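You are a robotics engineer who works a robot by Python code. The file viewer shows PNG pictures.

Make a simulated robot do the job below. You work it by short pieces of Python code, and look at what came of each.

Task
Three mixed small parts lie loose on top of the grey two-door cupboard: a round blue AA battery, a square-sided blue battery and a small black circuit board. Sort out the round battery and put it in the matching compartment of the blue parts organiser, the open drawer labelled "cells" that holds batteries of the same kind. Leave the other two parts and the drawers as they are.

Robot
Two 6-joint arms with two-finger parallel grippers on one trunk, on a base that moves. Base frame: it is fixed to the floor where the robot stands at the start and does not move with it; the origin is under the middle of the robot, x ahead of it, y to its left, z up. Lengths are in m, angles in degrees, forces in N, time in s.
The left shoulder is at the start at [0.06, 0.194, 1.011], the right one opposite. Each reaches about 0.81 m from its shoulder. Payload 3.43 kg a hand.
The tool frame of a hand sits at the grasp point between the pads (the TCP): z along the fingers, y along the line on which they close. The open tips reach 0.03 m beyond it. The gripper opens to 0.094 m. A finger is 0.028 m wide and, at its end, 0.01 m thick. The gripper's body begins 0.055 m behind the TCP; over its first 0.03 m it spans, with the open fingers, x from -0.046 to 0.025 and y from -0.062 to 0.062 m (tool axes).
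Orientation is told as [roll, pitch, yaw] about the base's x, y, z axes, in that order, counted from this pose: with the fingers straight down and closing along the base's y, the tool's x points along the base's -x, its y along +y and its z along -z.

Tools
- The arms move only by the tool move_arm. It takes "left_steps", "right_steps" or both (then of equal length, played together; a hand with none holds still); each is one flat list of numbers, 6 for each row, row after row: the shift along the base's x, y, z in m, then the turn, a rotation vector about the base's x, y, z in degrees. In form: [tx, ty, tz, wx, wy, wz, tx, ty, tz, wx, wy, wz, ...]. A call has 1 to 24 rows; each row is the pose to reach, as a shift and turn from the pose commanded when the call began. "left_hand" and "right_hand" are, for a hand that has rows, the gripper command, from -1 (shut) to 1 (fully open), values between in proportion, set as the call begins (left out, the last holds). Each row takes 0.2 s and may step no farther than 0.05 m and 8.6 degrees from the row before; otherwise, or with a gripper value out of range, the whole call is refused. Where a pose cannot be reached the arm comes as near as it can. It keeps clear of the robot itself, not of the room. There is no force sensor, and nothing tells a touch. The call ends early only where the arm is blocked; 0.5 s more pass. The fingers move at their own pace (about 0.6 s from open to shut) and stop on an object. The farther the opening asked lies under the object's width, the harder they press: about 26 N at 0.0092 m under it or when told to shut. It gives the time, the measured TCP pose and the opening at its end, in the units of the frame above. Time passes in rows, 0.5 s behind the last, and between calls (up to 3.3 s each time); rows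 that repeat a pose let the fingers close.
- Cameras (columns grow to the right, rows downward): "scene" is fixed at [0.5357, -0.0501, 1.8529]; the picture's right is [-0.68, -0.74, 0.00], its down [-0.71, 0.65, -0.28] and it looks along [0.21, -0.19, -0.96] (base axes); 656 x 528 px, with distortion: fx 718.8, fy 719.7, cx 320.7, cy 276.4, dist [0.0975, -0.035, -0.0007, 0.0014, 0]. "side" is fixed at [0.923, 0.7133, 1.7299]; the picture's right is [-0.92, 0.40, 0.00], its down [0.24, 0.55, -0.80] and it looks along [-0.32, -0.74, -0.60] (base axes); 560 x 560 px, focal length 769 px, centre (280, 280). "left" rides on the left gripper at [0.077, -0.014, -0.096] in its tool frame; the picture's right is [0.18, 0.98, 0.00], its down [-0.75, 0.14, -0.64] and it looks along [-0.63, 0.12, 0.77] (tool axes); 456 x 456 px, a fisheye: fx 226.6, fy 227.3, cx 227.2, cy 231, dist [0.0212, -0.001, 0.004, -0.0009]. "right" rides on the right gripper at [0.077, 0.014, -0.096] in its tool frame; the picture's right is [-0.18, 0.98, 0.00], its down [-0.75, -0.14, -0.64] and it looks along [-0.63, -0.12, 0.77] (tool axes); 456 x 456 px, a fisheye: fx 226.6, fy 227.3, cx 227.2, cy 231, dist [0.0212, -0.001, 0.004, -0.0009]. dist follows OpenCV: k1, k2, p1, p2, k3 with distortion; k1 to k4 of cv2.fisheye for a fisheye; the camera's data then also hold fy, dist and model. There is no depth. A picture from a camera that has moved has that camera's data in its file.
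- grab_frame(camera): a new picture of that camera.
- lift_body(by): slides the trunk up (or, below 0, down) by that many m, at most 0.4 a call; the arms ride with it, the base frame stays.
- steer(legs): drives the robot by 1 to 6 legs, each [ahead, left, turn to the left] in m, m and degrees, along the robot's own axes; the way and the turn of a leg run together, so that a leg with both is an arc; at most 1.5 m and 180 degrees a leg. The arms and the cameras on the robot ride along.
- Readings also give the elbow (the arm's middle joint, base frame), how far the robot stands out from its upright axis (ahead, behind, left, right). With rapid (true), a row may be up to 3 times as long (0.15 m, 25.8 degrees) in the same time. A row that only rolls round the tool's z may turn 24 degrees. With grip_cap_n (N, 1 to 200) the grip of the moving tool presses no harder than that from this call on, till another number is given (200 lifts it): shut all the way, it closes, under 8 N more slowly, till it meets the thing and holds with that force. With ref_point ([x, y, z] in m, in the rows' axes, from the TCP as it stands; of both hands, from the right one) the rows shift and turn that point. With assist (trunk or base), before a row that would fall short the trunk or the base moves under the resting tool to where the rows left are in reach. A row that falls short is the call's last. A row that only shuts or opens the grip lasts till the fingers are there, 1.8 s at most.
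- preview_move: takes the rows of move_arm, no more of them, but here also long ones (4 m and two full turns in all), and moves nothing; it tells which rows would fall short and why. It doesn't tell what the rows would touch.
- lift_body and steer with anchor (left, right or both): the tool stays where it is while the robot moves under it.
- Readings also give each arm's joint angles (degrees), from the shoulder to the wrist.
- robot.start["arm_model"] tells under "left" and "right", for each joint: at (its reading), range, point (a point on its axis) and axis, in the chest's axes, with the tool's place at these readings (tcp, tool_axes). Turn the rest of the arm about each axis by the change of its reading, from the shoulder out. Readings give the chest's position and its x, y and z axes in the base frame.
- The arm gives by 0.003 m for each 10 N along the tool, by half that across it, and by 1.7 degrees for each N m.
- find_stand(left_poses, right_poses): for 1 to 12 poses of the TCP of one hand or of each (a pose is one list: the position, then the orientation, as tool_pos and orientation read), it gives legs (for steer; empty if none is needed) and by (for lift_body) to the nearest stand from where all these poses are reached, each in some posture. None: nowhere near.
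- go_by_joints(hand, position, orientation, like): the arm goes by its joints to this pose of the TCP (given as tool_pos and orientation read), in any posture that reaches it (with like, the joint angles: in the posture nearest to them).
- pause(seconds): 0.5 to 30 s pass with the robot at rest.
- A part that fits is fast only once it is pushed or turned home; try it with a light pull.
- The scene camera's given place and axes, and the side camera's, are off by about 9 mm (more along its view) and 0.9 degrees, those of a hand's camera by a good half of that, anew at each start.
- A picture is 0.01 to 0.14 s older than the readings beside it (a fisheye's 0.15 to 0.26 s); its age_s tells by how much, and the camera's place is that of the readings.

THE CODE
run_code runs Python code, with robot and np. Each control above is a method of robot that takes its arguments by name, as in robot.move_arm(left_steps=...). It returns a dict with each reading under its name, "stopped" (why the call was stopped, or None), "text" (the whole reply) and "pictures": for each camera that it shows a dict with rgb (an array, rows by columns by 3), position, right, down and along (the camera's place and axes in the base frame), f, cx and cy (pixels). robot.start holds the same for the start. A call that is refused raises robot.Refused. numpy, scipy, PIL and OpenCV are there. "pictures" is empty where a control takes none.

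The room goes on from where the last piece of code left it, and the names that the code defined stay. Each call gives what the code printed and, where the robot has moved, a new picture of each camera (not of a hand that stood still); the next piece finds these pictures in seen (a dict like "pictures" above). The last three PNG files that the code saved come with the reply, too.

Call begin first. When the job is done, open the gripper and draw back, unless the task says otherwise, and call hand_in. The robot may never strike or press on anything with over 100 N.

Request:
begin()

```text
The code runs in /workdir/runs/start0.
clock: 0.0
left_tool_pos: [0.3473, 0.0722, 1.2425]
left_orientation: [0.1, 0.0, 0.1]
left_opening: 0.0939
left_joint angles: [-42.6, 14.9, 0.0, 68.1, -15.6, 110.3, 38.9]
left_elbow: [0.1436, 0.2249, 1.3175]
right_tool_pos: [0.4689, -0.3047, 1.2124]
right_orientation: [0.0, 0.0, 0.1]
right_opening: 0.0938
right_joint angles: [-5.0, 25.6, 0.0, 40.1, -22.0, 114.5, -4.1]
right_elbow: [0.2278, -0.2716, 1.2736]
trunk travel left (down, up): [-0.44, 0.15]
robot x, y, heading: [-0.0009, -0.0009, 0.1]
stands out: [0.516, 0.307, 0.356, 0.366]
chest position: [-0.0003, -0.0002, 1.0114]
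chest axes: [[1.0, 0.0, 0.0001], [0.0, 1.0, 0.0], [-0.0001, 0.0, 1.0]]
at 0 s; pictures: scene, right, left, side
```

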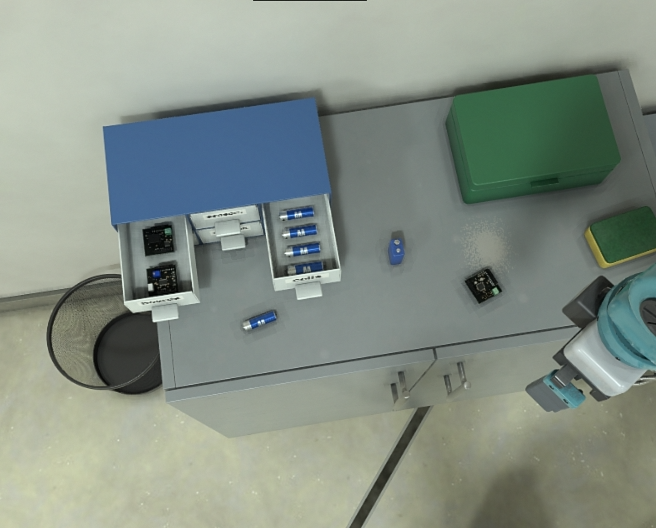

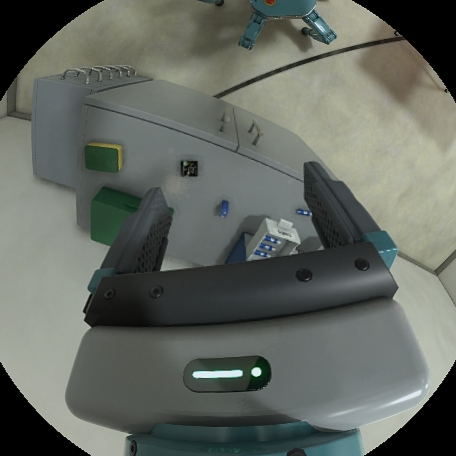

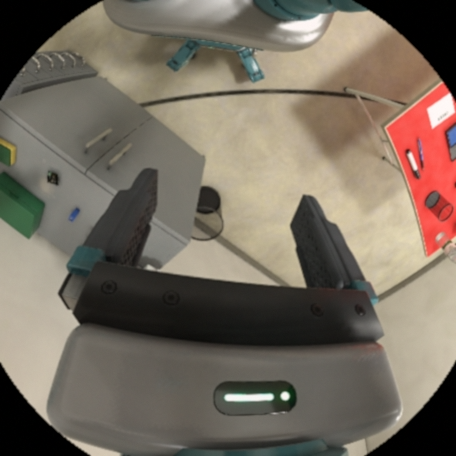

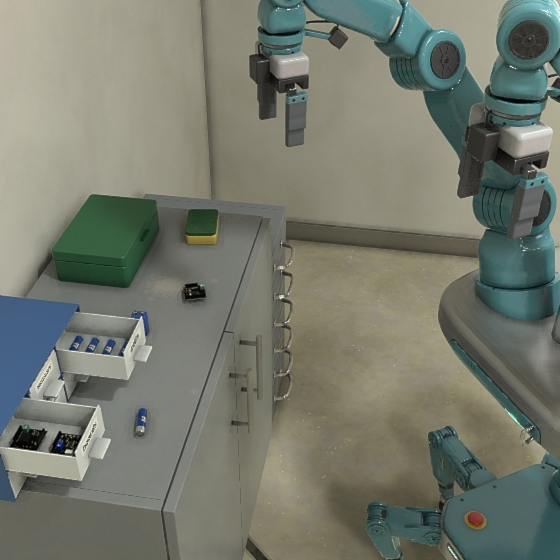

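```python
from PIL import Image
import cv2
S=robot.start
print(S.keys())
for k,p in S['pictures'].items():
    print(k,{a:b for a,b in p.items() if a!='rgb'})
print(S['arm_model'])
def crop(p,box,s,name):
    im=Image.fromarray(p['rgb']).crop(box); im=im.resize((im.width*s,im.height*s),Image.BICUBIC); im.save(name)
crop(S['pictures']['scene'],(100,160,420,360),4,'a.png')
crop(S['pictures']['side'],(0,260,240,520),4,'b.png')
```

```text
dict_keys(['stopped', 'text', 'clock', 'left_tool_pos', 'left_orientation', 'left_opening', 'left_joint angles', 'left_elbow', 'right_tool_pos', 'right_orientation', 'right_opening', 'right_joint angles', 'right_elbow', 'trunk travel left (down, up)', 'robot x, y, heading', 'stands out', 'chest position', 'chest axes', 'pictures', 'arm_model'])
scene {'position': array([ 0.5357, -0.0501,  1.8529]), 'right': array([-0.6761, -0.7368,  0.    ]), 'down': array([-0.7076,  0.6493, -0.2789]), 'along': array([ 0.2055, -0.1886, -0.9603]), 'f': 718.8, 'cx': 320.7, 'cy': 276.4, 'fy': 719.7, 'dist': array([ 0.0975, -0.035 , -0.0007,  0.0014,  0.    ]), 'model': 'radial', 'age_s': 0.094}
right {'position': array([ 0.3928, -0.2894,  1.3093]), 'right': array([0.1844, 0.9828, 0.0011]), 'down': array([ 0.7535, -0.1421,  0.642 ]), 'along': array([ 0.6312, -0.1174, -0.7667]), 'f': 226.6, 'cx': 227.2, 'cy': 231.0, 'fy': 227.3, 'dist': array([ 0.0212, -0.001 ,  0.004 , -0.0009]), 'model': 'fisheye', 'age_s': 0.209}
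left {'position': array([0.2725, 0.0584, 1.3394]), 'right': array([-0.1849,  0.9827, -0.001 ]), 'down': array([0.7531, 0.1423, 0.6423]), 'along': array([ 0.6314,  0.118 , -0.7665]), 'f': 226.6, 'cx': 227.2, 'cy': 231.0, 'fy': 227.3, 'dist': array([ 0.0212, -0.001 ,  0.004 , -0.0009]), 'model': 'fisheye', 'age_s': 0.222}
side {'position': array([0.923 , 0.7133, 1.7299]), 'right': array([-0.9166,  0.3998,  0.    ]), 'down': array([ 0.238 ,  0.5457, -0.8034]), 'along': array([-0.3212, -0.7364, -0.5954]), 'f': 769.3, 'cx': 280.0, 'cy': 280.0, 'age_s': 0.101}
{'left': {'at': [-42.64, 14.86, 0.0, 68.06, -15.59, 110.26, 38.9], 'range': [[-129.0, 129.0], [-84.0, 118.0], [0.0, 0.0], [2.0, 147.0], [-164.0, 164.0], [-115.0, 115.0], [-172.0, 172.0]], 'point': [[0.0601, 0.1408, -0.1468], [0.0601, 0.1944, 0.0], [0.0781, 0.2105, 0.0925], [0.1451, 0.2234, 0.3077], [0.2077, 0.185, 0.3705], [0.3474, 0.0723, 0.4367], [0.3474, 0.0723, 0.3667]], 'axis': [[0.0001, 0.3429, 0.9394], [0.6774, 0.691, -0.2523], [0.0, 0.0, 0.0], [0.6774, 0.691, -0.2523], [-0.7301, 0.5892, -0.3463], [0.6281, 0.7782, -0.0002], [0.0001, 0.0002, 1.0]], 'slides': [False, False, False, False, False, False, False], 'tcp': [0.3474, 0.0722, 0.2317], 'tool_axes': [[-1.0, 0.0001, 0.0001], [0.0001, 1.0, -0.0002], [-0.0001, -0.0002, -1.0]]}, 'right': {'at': [-5.02, 25.61, 0.0, 40.08, -22.01, 114.46, -4.14], 'range': [[-129.0, 129.0], [-84.0, 118.0], [0.0, 0.0], [2.0, 147.0], [-164.0, 164.0], [-115.0, 115.0], [-172.0, 172.0]], 'point': [[0.0601, -0.1408, -0.1468], [0.0601, -0.1944, 0.0], [0.1013, -0.2205, 0.0822], [0.2287, -0.2738, 0.2607], [0.2962, -0.2919, 0.3275], [0.4699, -0.3045, 0.4067], [0.4699, -0.3045, 0.3367]], 'axis': [[-0.0001, 0.3429, -0.9394], [-0.0875, 0.9358, 0.3416], [0.0, 0.0, 0.0], [-0.0875, 0.9358, 0.3416], [0.9079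, -0.0662, 0.414], [0.0725, 0.9974, 0.0005], [-0.0001, 0.0005, -1.0]], 'slides': [False, False, False, False, False, False, False], 'tcp': [0.4699, -0.3044, 0.2017], 'tool_axes': [[-1.0, 0.0004, 0.0001], [0.0004, 1.0, 0.0005], [-0.0001, 0.0005, -1.0]]}}
at 0 s; pictures: a.png, b.png
```

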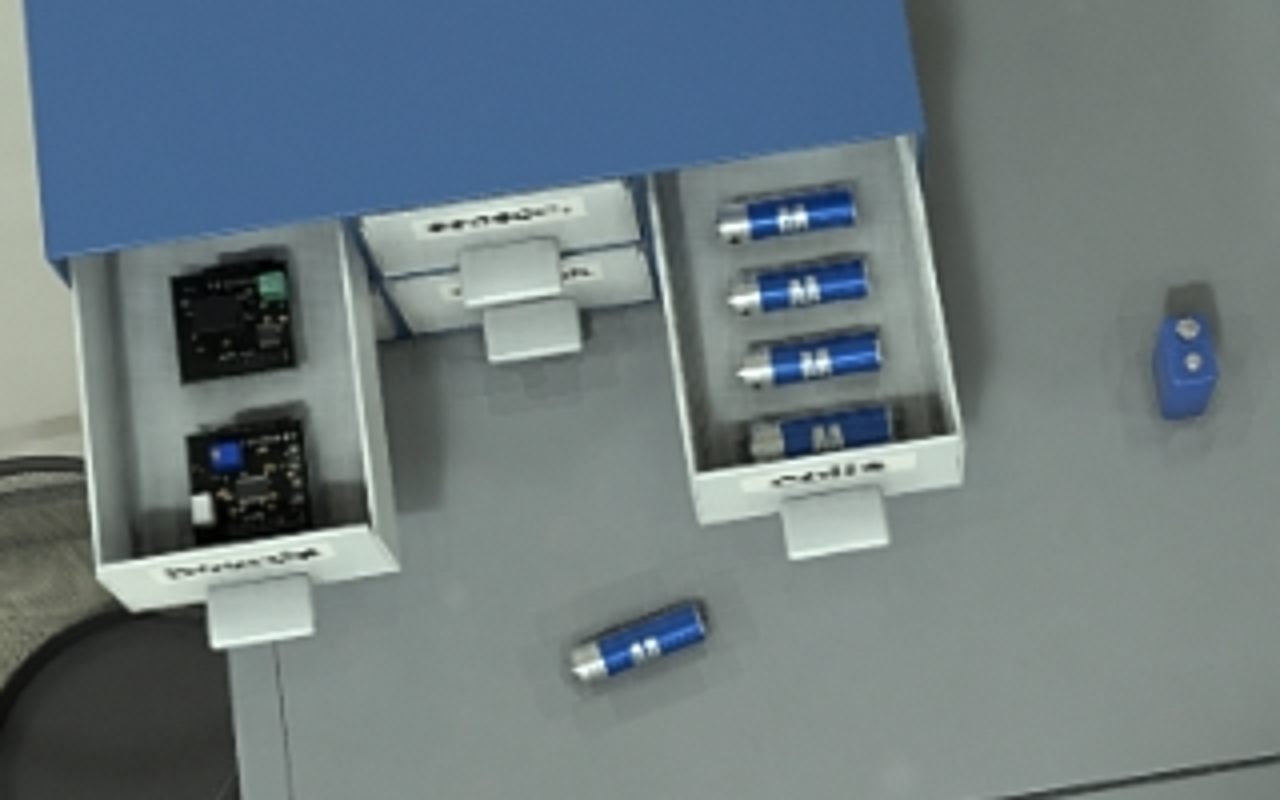

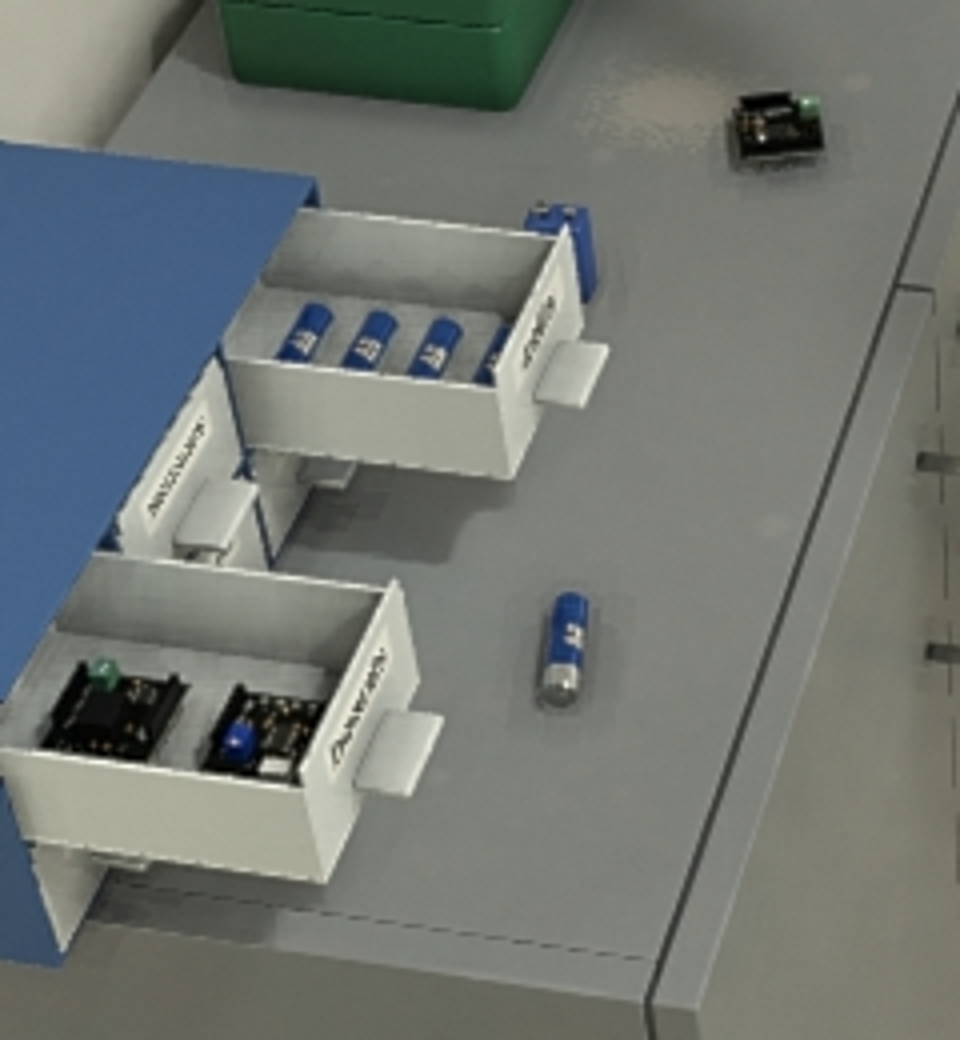

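```python
def ray(p,u,v):
    K=np.array([[p['f'],0,p['cx']],[0,p.get('fy',p['f']),p['cy']],[0,0,1]])
    pt=np.array([[[u,v]]],float)
    if p.get('model')=='fisheye':
        x,y=cv2.fisheye.undistortPoints(pt,K,np.array(p['dist']))[0,0]
    elif p.get('model')=='radial':
        x,y=cv2.undistortPoints(pt,K,np.array(p['dist']))[0,0]
    else:
        x,y=(u-p['cx'])/p['f'],(v-p['cy'])/p['f']
    d=x*np.array(p['right'])+y*np.array(p['down'])+np.array(p['along'])
    return np.array(p['position']),d/np.linalg.norm(d)
def tri(*rs):
    A=np.zeros((3,3));b=np.zeros(3)
    for o,d in rs:
        M=np.eye(3)-np.outer(d,d);A+=M;b+=M@o
    x=np.linalg.solve(A,b)
    return x,[float(np.linalg.norm(np.cross(x-o,d))) for o,d in rs]
def onz(r,z):
    o,d=r; return o+d*(z-o[2])/d[2]
def proj(p,X):
    X=np.atleast_2d(X)-p['position']
    c=np.stack([X@p['right'],X@p['down'],X@p['along']],1)
    K=np.array([[p['f'],0,p['cx']],[0,p.get('fy',p['f']),p['cy']],[0,0,1]])
    if p.get('model')=='fisheye':
        return cv2.fisheye.projectPoints(c[None],np.zeros(3),np.zeros(3),K,np.array(p['dist']))[0][0]
    return cv2.projectPoints(c,np.zeros(3),np.zeros(3),K,np.array(p.get('dist',np.zeros(5))))[0][:,0]
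np.set_printoptions(precision=4,suppress=True)
P=S['pictures']
def sc(u,v): return ray(P['scene'],100+u/4-.5,160+v/4-.5)
def sd(u,v): return ray(P['side'],u/4-.5,260+v/4-.5)
pts={'bat':((640,643),(566,648)),'bat+':((578,668),(558,692)),'bat-':((703,619),(573,603)),
'dr FL top':((694,474),(498,368)),'dr FR top':((961,434),(567,226)),'dr BL':((650,175),(226,358)),'dr BR':((905,138),(300,209)),'dr FL bot':((700,522),(511,479)),
'org FR top':((921,130),(316,177)),'bd FL':((98,568),(302,765)),'bd FR':((366,526),(395,580)),'bat1':((793,218),(303,342)),'bat3':((815,362),(434,358)), 'doorgap':((4*(435-100),4*(347-160)),(897,287)),'board':((4*(483-100),4*(286-160)),(776,130))}
for k,(a,b) in pts.items(): print(k,*tri(sc(*a),sd(*b)))
```

```text
bat [ 0.7775 -0.1454  0.8222] [0.010415284897815371, 0.010415284897815407]
bat+ [ 0.7861 -0.1227  0.8233] [0.011042396076264602, 0.011042396076264945]
bat- [ 0.7685 -0.1684  0.8219] [0.010251128485727585, 0.010251128485727427]
dr FL top [ 0.7814 -0.1856  0.9386] [0.009433061823669034, 0.009433061823669068]
dr FR top [ 0.733  -0.2613  0.9361] [0.010298818340680232, 0.01029881834068031]
dr BL [ 0.8755 -0.2474  0.926 ] [0.009277364625298263, 0.009277364625297957]
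dr BR [ 0.828  -0.3224  0.9289] [0.012329606278592607, 0.012329606278592406]
dr FL bot [ 0.7826 -0.1842  0.8817] [0.010423887717510502, 0.010423887717510396]
org FR top [ 0.8206 -0.3236  0.943 ] [0.010700427541628907, 0.010700427541629084]
bd FL [ 0.89  -0.021  0.936] [0.009509155061806739, 0.009509155061806404]
bd FR [ 0.8424 -0.0945  0.9345] [0.009474983482089843, 0.009474983482089961]
bat1 [ 0.8418 -0.2815  0.8945] [0.011097872737094224, 0.011097872737094283]
bat3 [ 0.7956 -0.2507  0.8951] [0.010443625962560349, 0.010443625962560555]
doorgap [ 0.5774 -0.3092  0.8147] [0.0110163953321368, 0.011016395332136877]
board [ 0.5952 -0.4222  0.8304] [0.01262817192791451, 0.012628171927914588]
at 0 s; pictures: none, as the robot has not moved
```

```python
def show(r):
    print(r['text'])
r=robot.steer(legs=[[0,0,-33.4],[0.21,0.36,0]])
show(r)
```

```text
clock: 8.7
left_tool_pos: [0.7001, 0.0452, 1.2425]
left_orientation: [0.0, 0.0, -33.6]
left_opening: 0.0939
left_joint angles: [-42.6, 14.8, 0.0, 68.1, -15.6, 110.2, 38.9]
left_elbow: [0.6153, 0.2851, 1.3175]
right_tool_pos: [0.593, -0.3373, 1.2132]
right_orientation: [0.0, 0.0, -33.7]
right_opening: 0.0938
right_joint angles: [-5.0, 25.6, 0.0, 40.1, -22.0, 114.5, -4.1]
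right_elbow: [0.4127, -0.1776, 1.2744]
trunk travel left (down, up): [-0.44, 0.15]
robot x, y, heading: [0.368, 0.1765, -33.6]
stands out: [0.515, 0.303, 0.355, 0.367]
chest position: [0.3715, 0.1759, 1.0113]
chest axes: [[0.8329, -0.5534, 0.0004], [0.5534, 0.8329, 0.0002], [-0.0004, 0.0001, 1.0]]
at 9 s; pictures: scene, right, left, side
```

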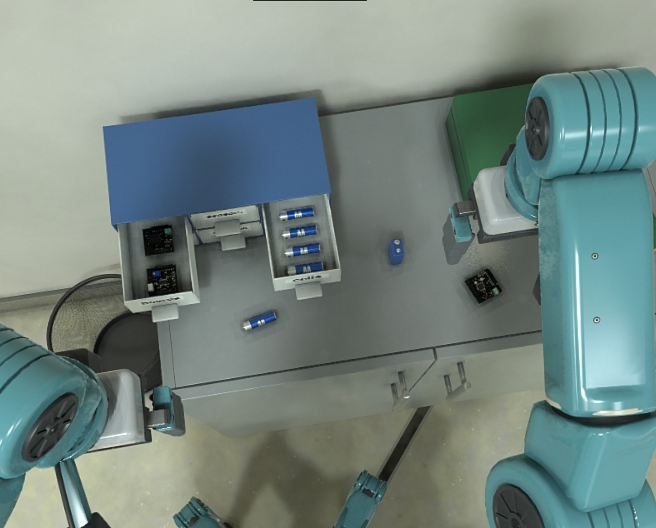

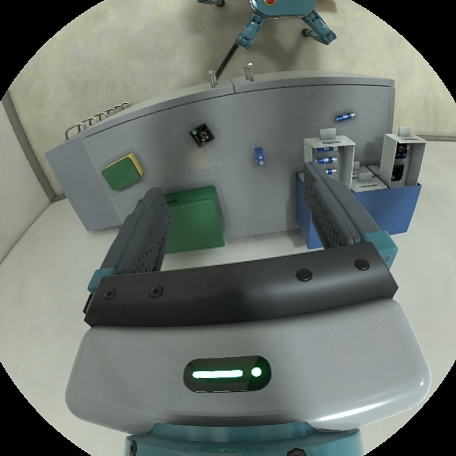

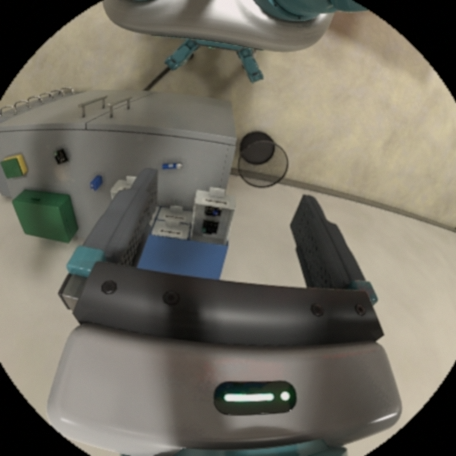

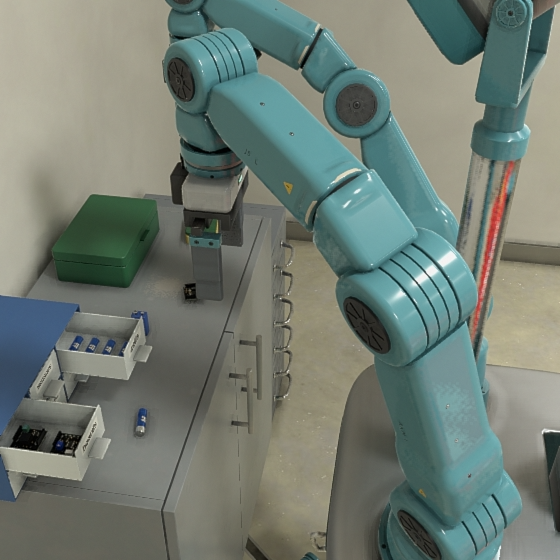

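```python
from scipy.spatial.transform import Rotation as Rot, Slerp
R0=np.diag([-1.,1,-1])
def Rof(o): return Rot.from_euler('xyz',o,degrees=True)
last=r
cmd={h:(np.array(r[h+'_tool_pos']),Rof(r[h+'_orientation'])) for h in('left','right')}
def rows(h,pos,ori=None,step=0.04,astep=7,hold=0,frm=None):
    p0,q0=frm or cmd[h]
    q1=q0 if ori is None else (ori if isinstance(ori,Rot) else Rof(ori))
    d=np.array(pos)-p0; w=(q1*q0.inv()).as_rotvec(degrees=True)
    n=max(1,int(np.ceil(max(np.linalg.norm(d)/step,np.linalg.norm(w)/astep))))
    out=[np.r_[d*i/n,w*i/n] for i in range(1,n+1)]+[np.r_[d,w]]*hold
    return out,q1
def go(h,pos,ori=None,grip=None,step=0.04,astep=7,hold=0,**kw):
    global last
    rs,q1=rows(h,pos,ori,step,astep,hold)
    assert len(rs)<=24,len(rs)
    a={h+'_steps':[float(x) for x in np.concatenate(rs)]}
    if grip is not None:a[h+'_hand']=grip
    last=robot.move_arm(**a,**kw)
    cmd[h]=(np.array(pos,float),q1)
    print(h,last[h+'_tool_pos'],last[h+'_orientation'],'open',last[h+'_opening'],'stopped',last['stopped'],'joints',last[h+'_joint angles'])
    if last['stopped']: print(last['text'])
    return last
def prev(h,pos,ori=None):
    rs,q1=rows(h,pos,ori)
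    print(robot.preview_move(**{h+'_steps':[float(x) for x in np.concatenate(rs)]})['text'])
HD=-33.4
A=np.array([np.cos(np.radians(HD)),np.sin(np.radians(HD)),0]);L=np.array([-A[1],A[0],0]);Z=np.array([0,0,1.])
def W(a,l,z): return a*A+l*L+z*Z
def C(x): return np.array([x@A,x@L,x[2]])
print(C(cmd['left'][0]),C(cmd['right'][0]))
prev('left',W(0.47,0.66,0.98))
prev('right',W(0.76,0.24,1.05))
```

```text
[0.5596 0.4231 1.2425] [0.6807 0.0448 1.2132]
every row is in reach
every row is in reach
at 9 s; pictures: scene, side
```

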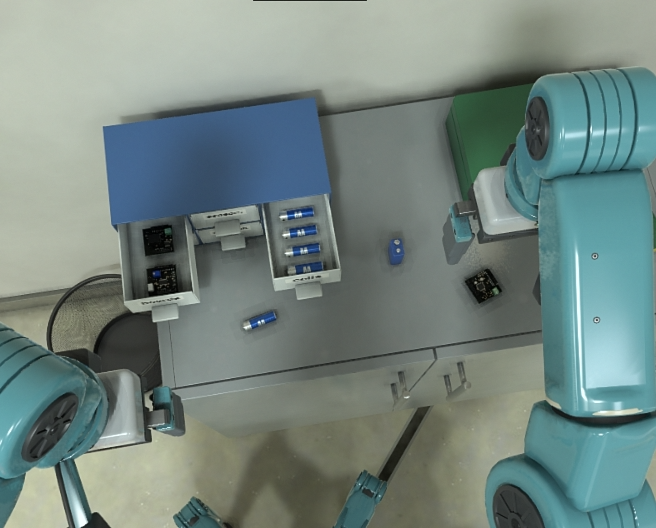

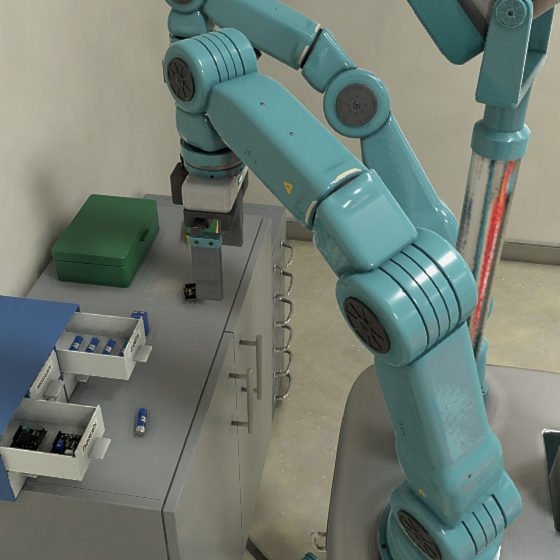

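```python
go('left',W(0.50,0.68,1.0))
go('right',W(0.76,0.24,1.06),[0,0,HD])
views=[]
def snap(name=None,box=None,s=3):
    p=robot.grab_frame(camera='right')['pictures']['right']
    p['tcp']=np.array(last['right_tool_pos']);p['ori']=np.array(last['right_orientation'])
    views.append(p)
    if name: crop(p,box or (0,0,456,456),s,name)
    return p
robot.pause(seconds=0.5)
p=snap('a.png',(100,60,360,300),4)
```

```text
left [0.7926, 0.2908, 1.0002] [-0.1, 0.0, -33.6] open 0.0939 stopped None joints [14.8, -12.4, 0.0, 128.0, -22.1, 60.9, -4.5]
right [0.7668, -0.2192, 1.0598] [0.0, 0.0, -33.7] open 0.0938 stopped None joints [-18.9, 40.4, 0.0, 59.0, -19.0, 87.6, 20.9]
at 13 s; pictures: scene, right, left, side, a.png
```

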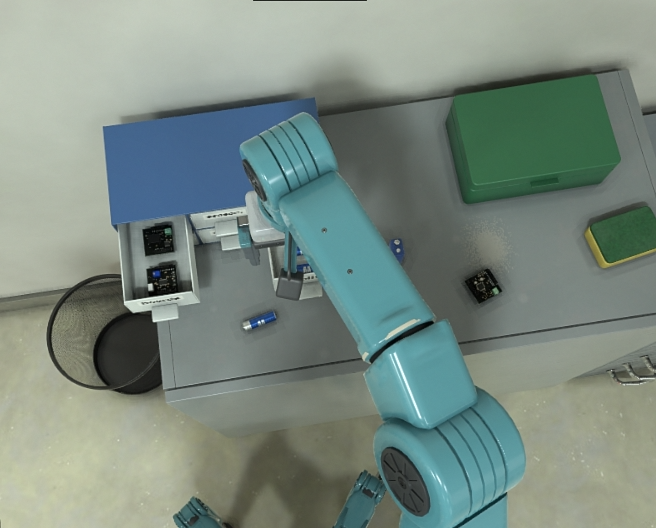

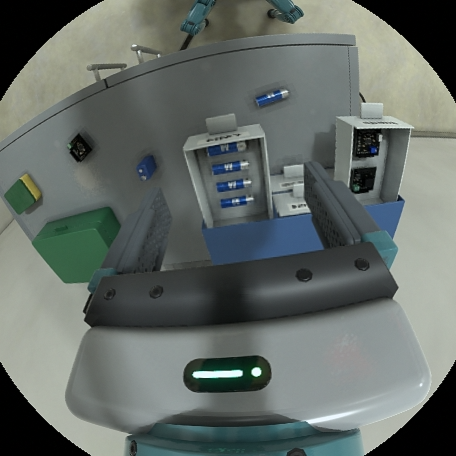

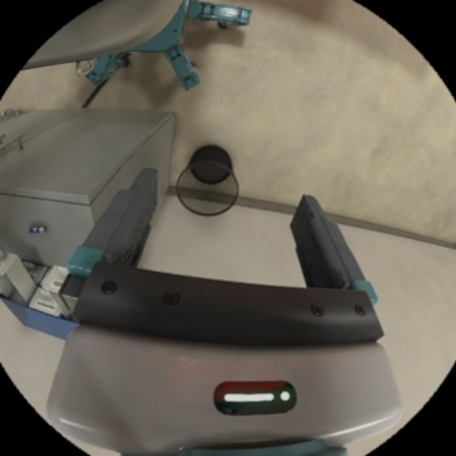

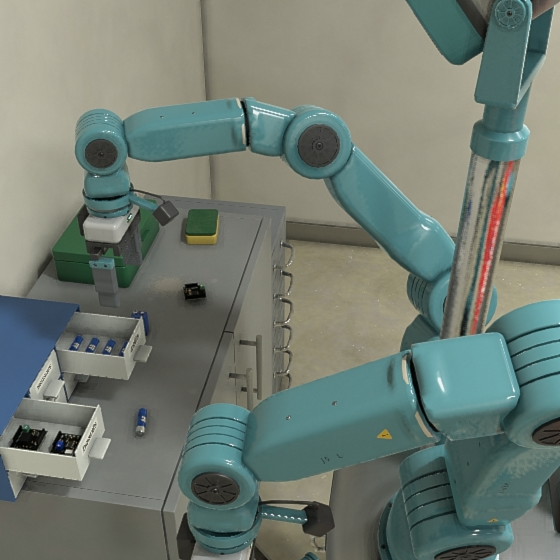

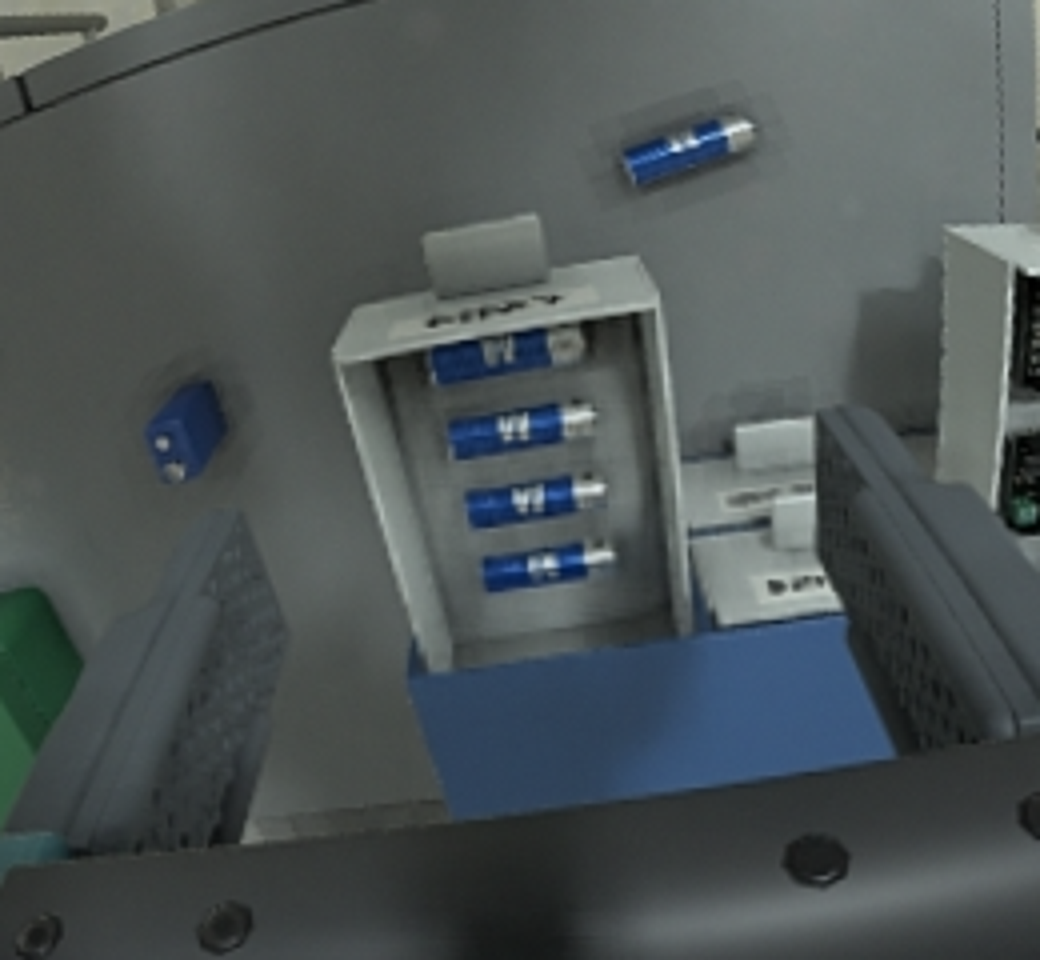

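```python
go('right',W(0.84,0.23,1.01),[0,0,HD],hold=2)
p=snap('a.png',(110,10,370,270),4)
go('right',W(0.79,0.28,1.01),[0,0,HD+90],hold=2)
p=snap('b.png',(110,10,370,270),4)
go('right',W(0.79,0.24,1.03),[0,0,HD],hold=0)
go('right',W(0.79,0.21,1.01),[0,0,HD-90],hold=2)
p=snap('c.png',(110,10,370,270),4)
```

```text
right [0.8265, -0.2643, 1.0104] [0.0, 0.0, -33.7] open 0.0938 stopped None joints [-14.3, 68.4, 0.0, 11.9, -20.0, 103.9, 10.2]
right [0.8119, -0.197, 1.0112] [0.0, 0.2, 56.6] open 0.0938 stopped None joints [-20.3, 49.9, 0.0, 53.1, -19.0, 84.5, -66.9]
right [0.7893, -0.2318, 1.0313] [0.0, 0.0, -33.2] open 0.0938 stopped None joints [-17.0, 46.2, 0.0, 53.5, -19.2, 86.6, 19.0]
right [0.7734, -0.2579, 1.0116] [-0.1, 0.1, -123.5] open 0.0938 stopped None joints [-13.3, 44.2, 0.0, 59.0, -19.6, 82.2, 106.9]
at 26 s; pictures: scene, right, side, a.png, b.png, c.png
```

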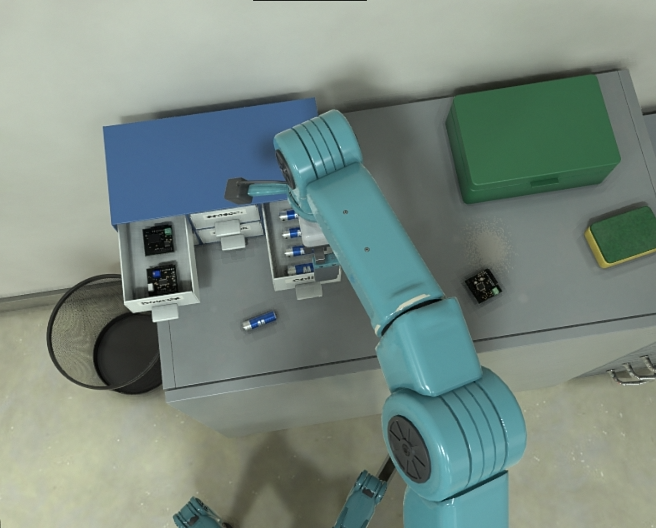

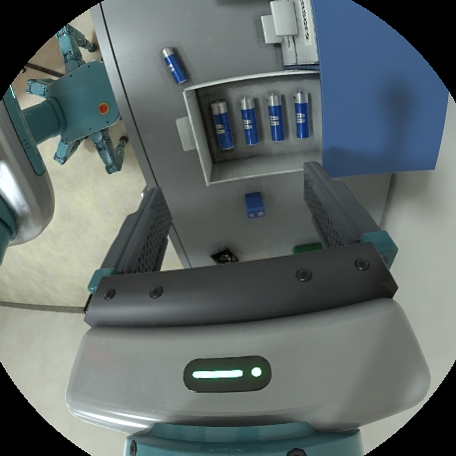

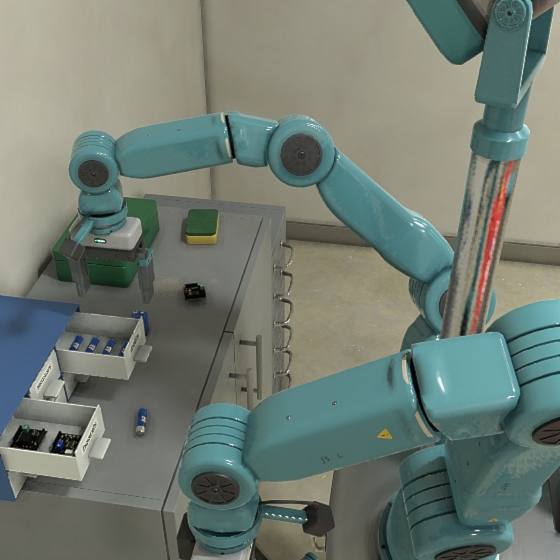

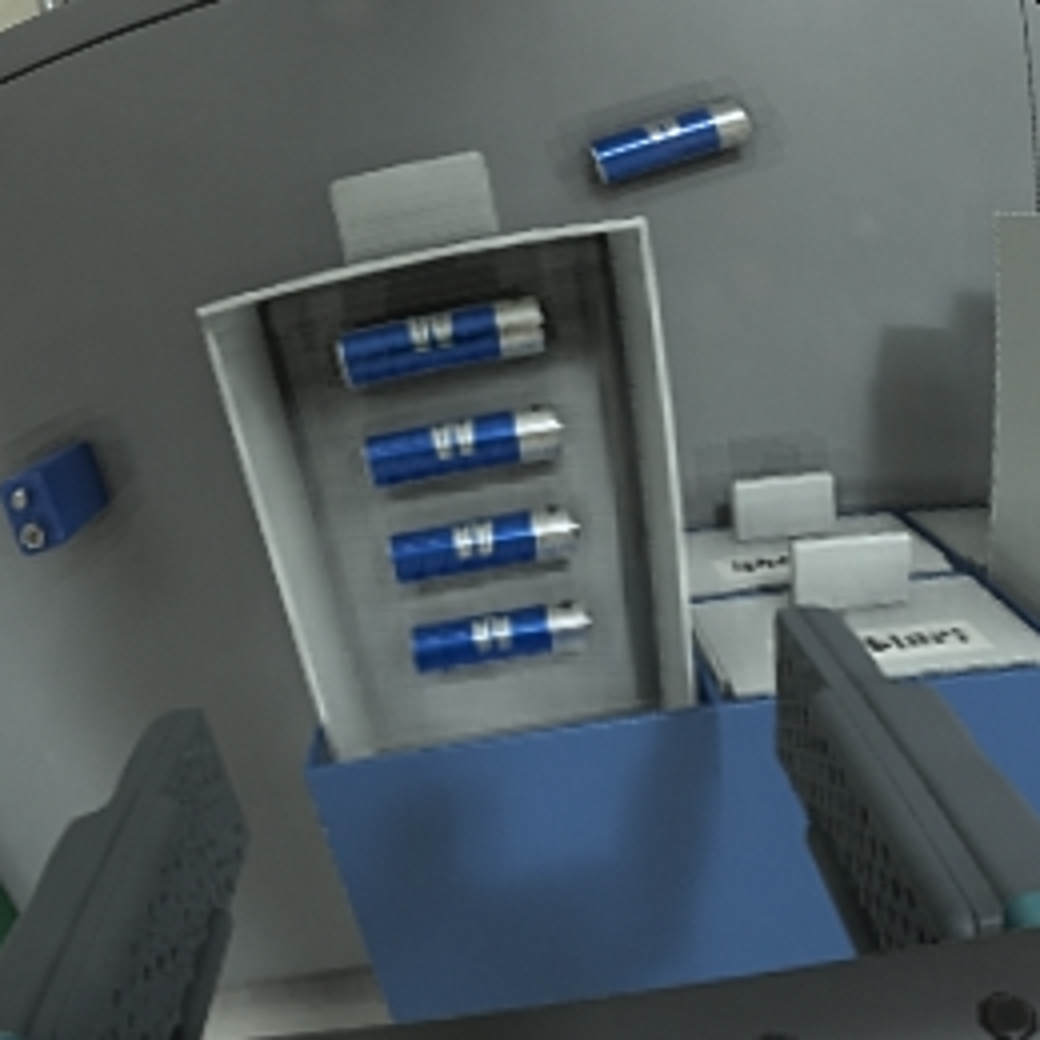

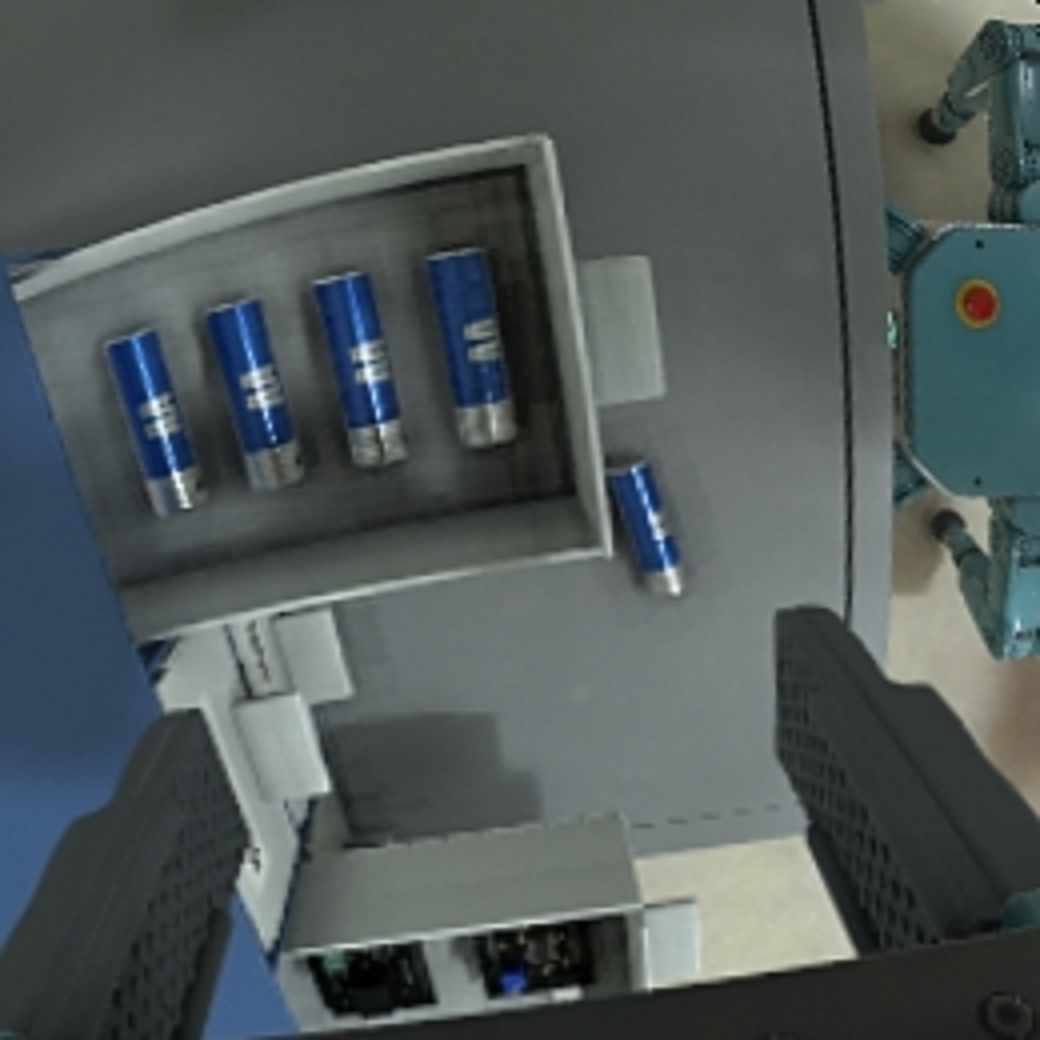

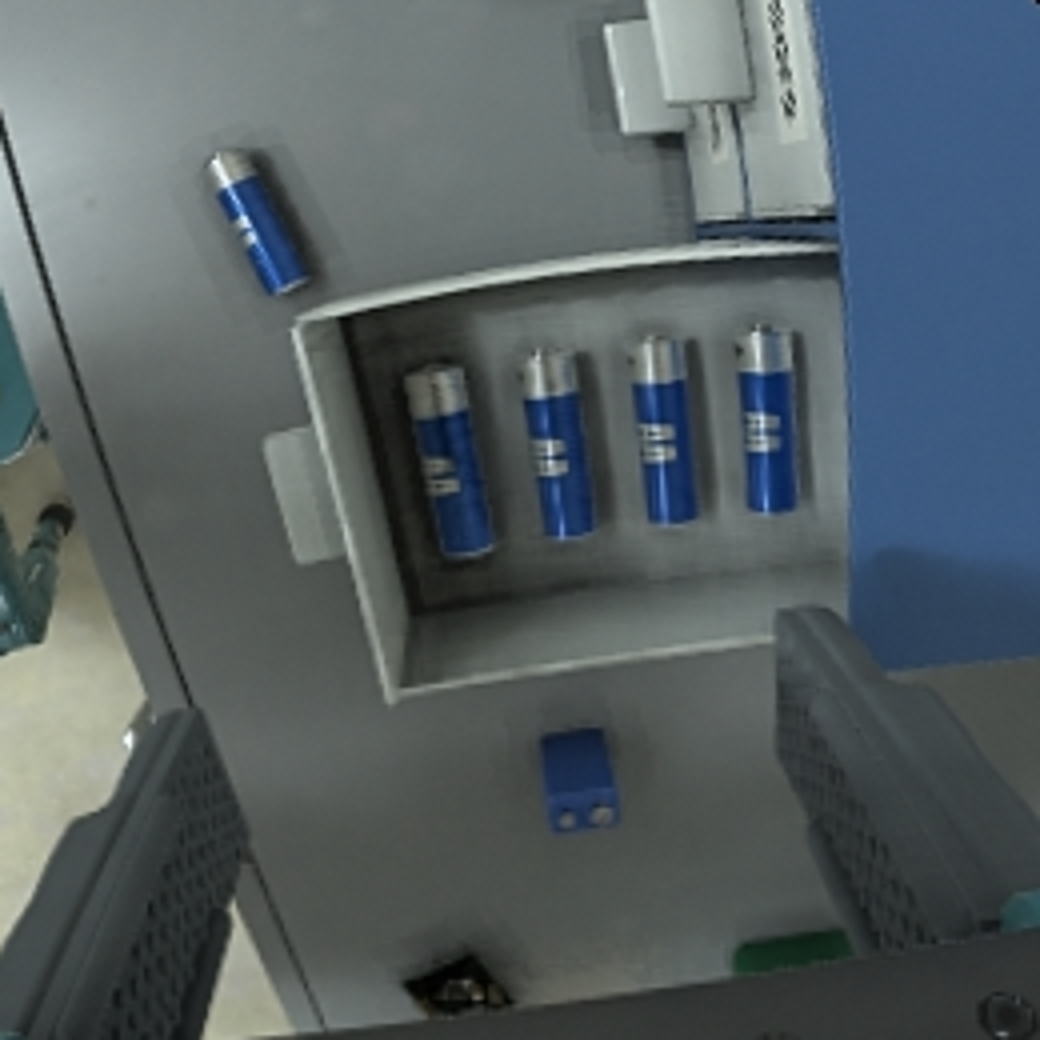

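```python
from scipy.optimize import least_squares
obs={
0:dict(FR=(335,357),FL=(659,299),hR=(423,236),hL=(538,214),n=(627,170),p=(757,131),org=(410,680),vs=(162,442),vb=(174,470),n1=(484,575),p1=(614,555),n2=(467,511),p2=(606,489),n3=(449,440),p3=(597,417)),
1:dict(FR=(199,311),FL=(644,218),hR=(331,184),hL=(482,151),n=(596,165),p=(750,118),org=(307,769),vs=(18,496),vb=(31,537),n1=(415,651),p1=(590,622),n2=(392,561),p2=(578,531),n3=(368,463),p3=(563,431),n4=(343,364),p4=(545,325)),
2:dict(FR=(548,135),FL=(611,555),hR=(650,256),hL=(665,398),n=(627,467),p=(668,594),org=(8,265),n1=(131,338),p1=(181,510),n2=(233,306),p2=(278,486),n3=(339,279),p3=(381,464),n4=(456,254),p4=(488,444),fFR=(524,167),fFL=(577,494)),
3:dict(FR=(392,702),FL=(295,320),hR=(298,565),hL=(264,436),n=(290,286),p=(226,152),vs=(567,820),vb=(601,816),n1=(773,510),p1=(765,330),n2=(673,520),p2=(656,338),n3=(570,535),p3=(549,350),n4=(469,551),p4=(436,368),fFR=(411,613),fFL=(340,316))}
off={0:(100,60),1:(110,10),2:(110,10),3:(110,10)}
O={i:{k:(off[i][0]+u/4-.5,off[i][1]+v/4-.5) for k,(u,v) in d.items()} for i,d in obs.items()}
def corr(p,x):
    M=np.stack([p['right'],p['down'],p['along']],1)
    M2=M@Rot.from_rotvec(x[3:6]).as_matrix()
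    q=dict(p);q['position']=p['position']+M@x[:3];q['right'],q['down'],q['along']=M2.T
    return q
def BA(O):
    names=sorted({k for d in O.values() for k in d if sum(k in e for e in O.values())>1})
    X0=np.array([tri(*[ray(views[i],*O[i][k]) for i in O if k in O[i]])[0] for k in names])
    def res(x):
        X=x[6:].reshape(-1,3);r=[x[:3]/0.003*0.5,x[3:6]/0.006*0.5]
        for i in O:
            q=corr(views[i],x)
            ks=[k for k in O[i] if k in names]
            r.append((proj(q,X[[names.index(k) for k in ks]])-np.array([O[i][k] for k in ks])).ravel())
        return np.concatenate(r)
    s=least_squares(res,np.r_[np.zeros(6),X0.ravel()],x_scale=0.001)
    print('rms',np.sqrt(np.mean(s.fun[6:]**2)),'cam',s.x[:3],np.degrees(s.x[3:6]))
    print('sd',np.sqrt(np.diag(np.linalg.inv(s.jac.T@s.jac)))[:9]*0.5)
    return s.x[:6],dict(zip(names,s.x[6:].reshape(-1,3)))
cx,PT=BA(O)
for k,v in PT.items(): print(k,C(v))
for v in views: print(v['position'],v['tcp'],v['ori'])
```

```text
rms 0.5227375163262975 cam [-0.0055 -0.0005 -0.001 ] [-0.2444  0.874  -1.0102]
sd [0.0005 0.002  0.0023 0.0027 0.0019 0.003  0.0003 0.0003 0.0032]
FL [0.757  0.2791 0.9059]
FR [0.759  0.1836 0.9067]
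fFL [0.7598 0.2756 0.8608]
fFR [0.761  0.1849 0.8553]
hL [0.7351 0.2494 0.8709]
hR [0.7357 0.2127 0.8723]
n [0.7369 0.2858 0.7974]
n1 [0.8679 0.2077 0.8667]
n2 [0.8394 0.2069 0.8661]
n3 [0.8107 0.2062 0.8658]
n4 [0.7821 0.2059 0.8679]
org [0.8713 0.1826 0.9187]
p [0.7256 0.3363 0.7969]
p1 [0.8683 0.2586 0.8648]
p2 [0.8393 0.2584 0.8651]
p3 [0.8111 0.2582 0.8635]
p4 [0.7819 0.2576 0.8646]
vb [0.8116 0.0907 0.8415]
vs [0.7984 0.0902 0.8402]
[ 0.7101 -0.1629  1.1577] [ 0.7668 -0.2192  1.0598] [  0.    0.  -33.7]
[ 0.7715 -0.2105  1.1082] [ 0.8265 -0.2643  1.0104] [  0.    0.  -33.7]
[ 0.7583 -0.2539  1.1094] [ 0.8119 -0.197   1.0112] [ 0.   0.2 56.6]
[ 0.827  -0.2019  1.1097] [ 0.7734 -0.2579  1.0116] [  -0.1    0.1 -123.5]
at 26 s; pictures: none, as the robot has not moved
```

```python
go('right',W(0.72,0.32,0.98),[0,0,HD-90+12.6],hold=2)
p=snap('a.png',(110,10,370,270),4)
crop(robot.grab_frame(camera='side')['pictures']['side'],(40,200,240,460),4,'b.png')
crop(S['pictures']['side'],(220,0,380,160),6,'c.png')
```

```text
right [0.7739, -0.1281, 0.9835] [-0.1, 0.1, -110.9] open 0.0938 stopped None joints [-25.7, 40.2, 0.0, 80.0, -19.1, 70.0, 111.1]
at 28 s; pictures: scene, right, side, a.png, b.png, c.png
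```

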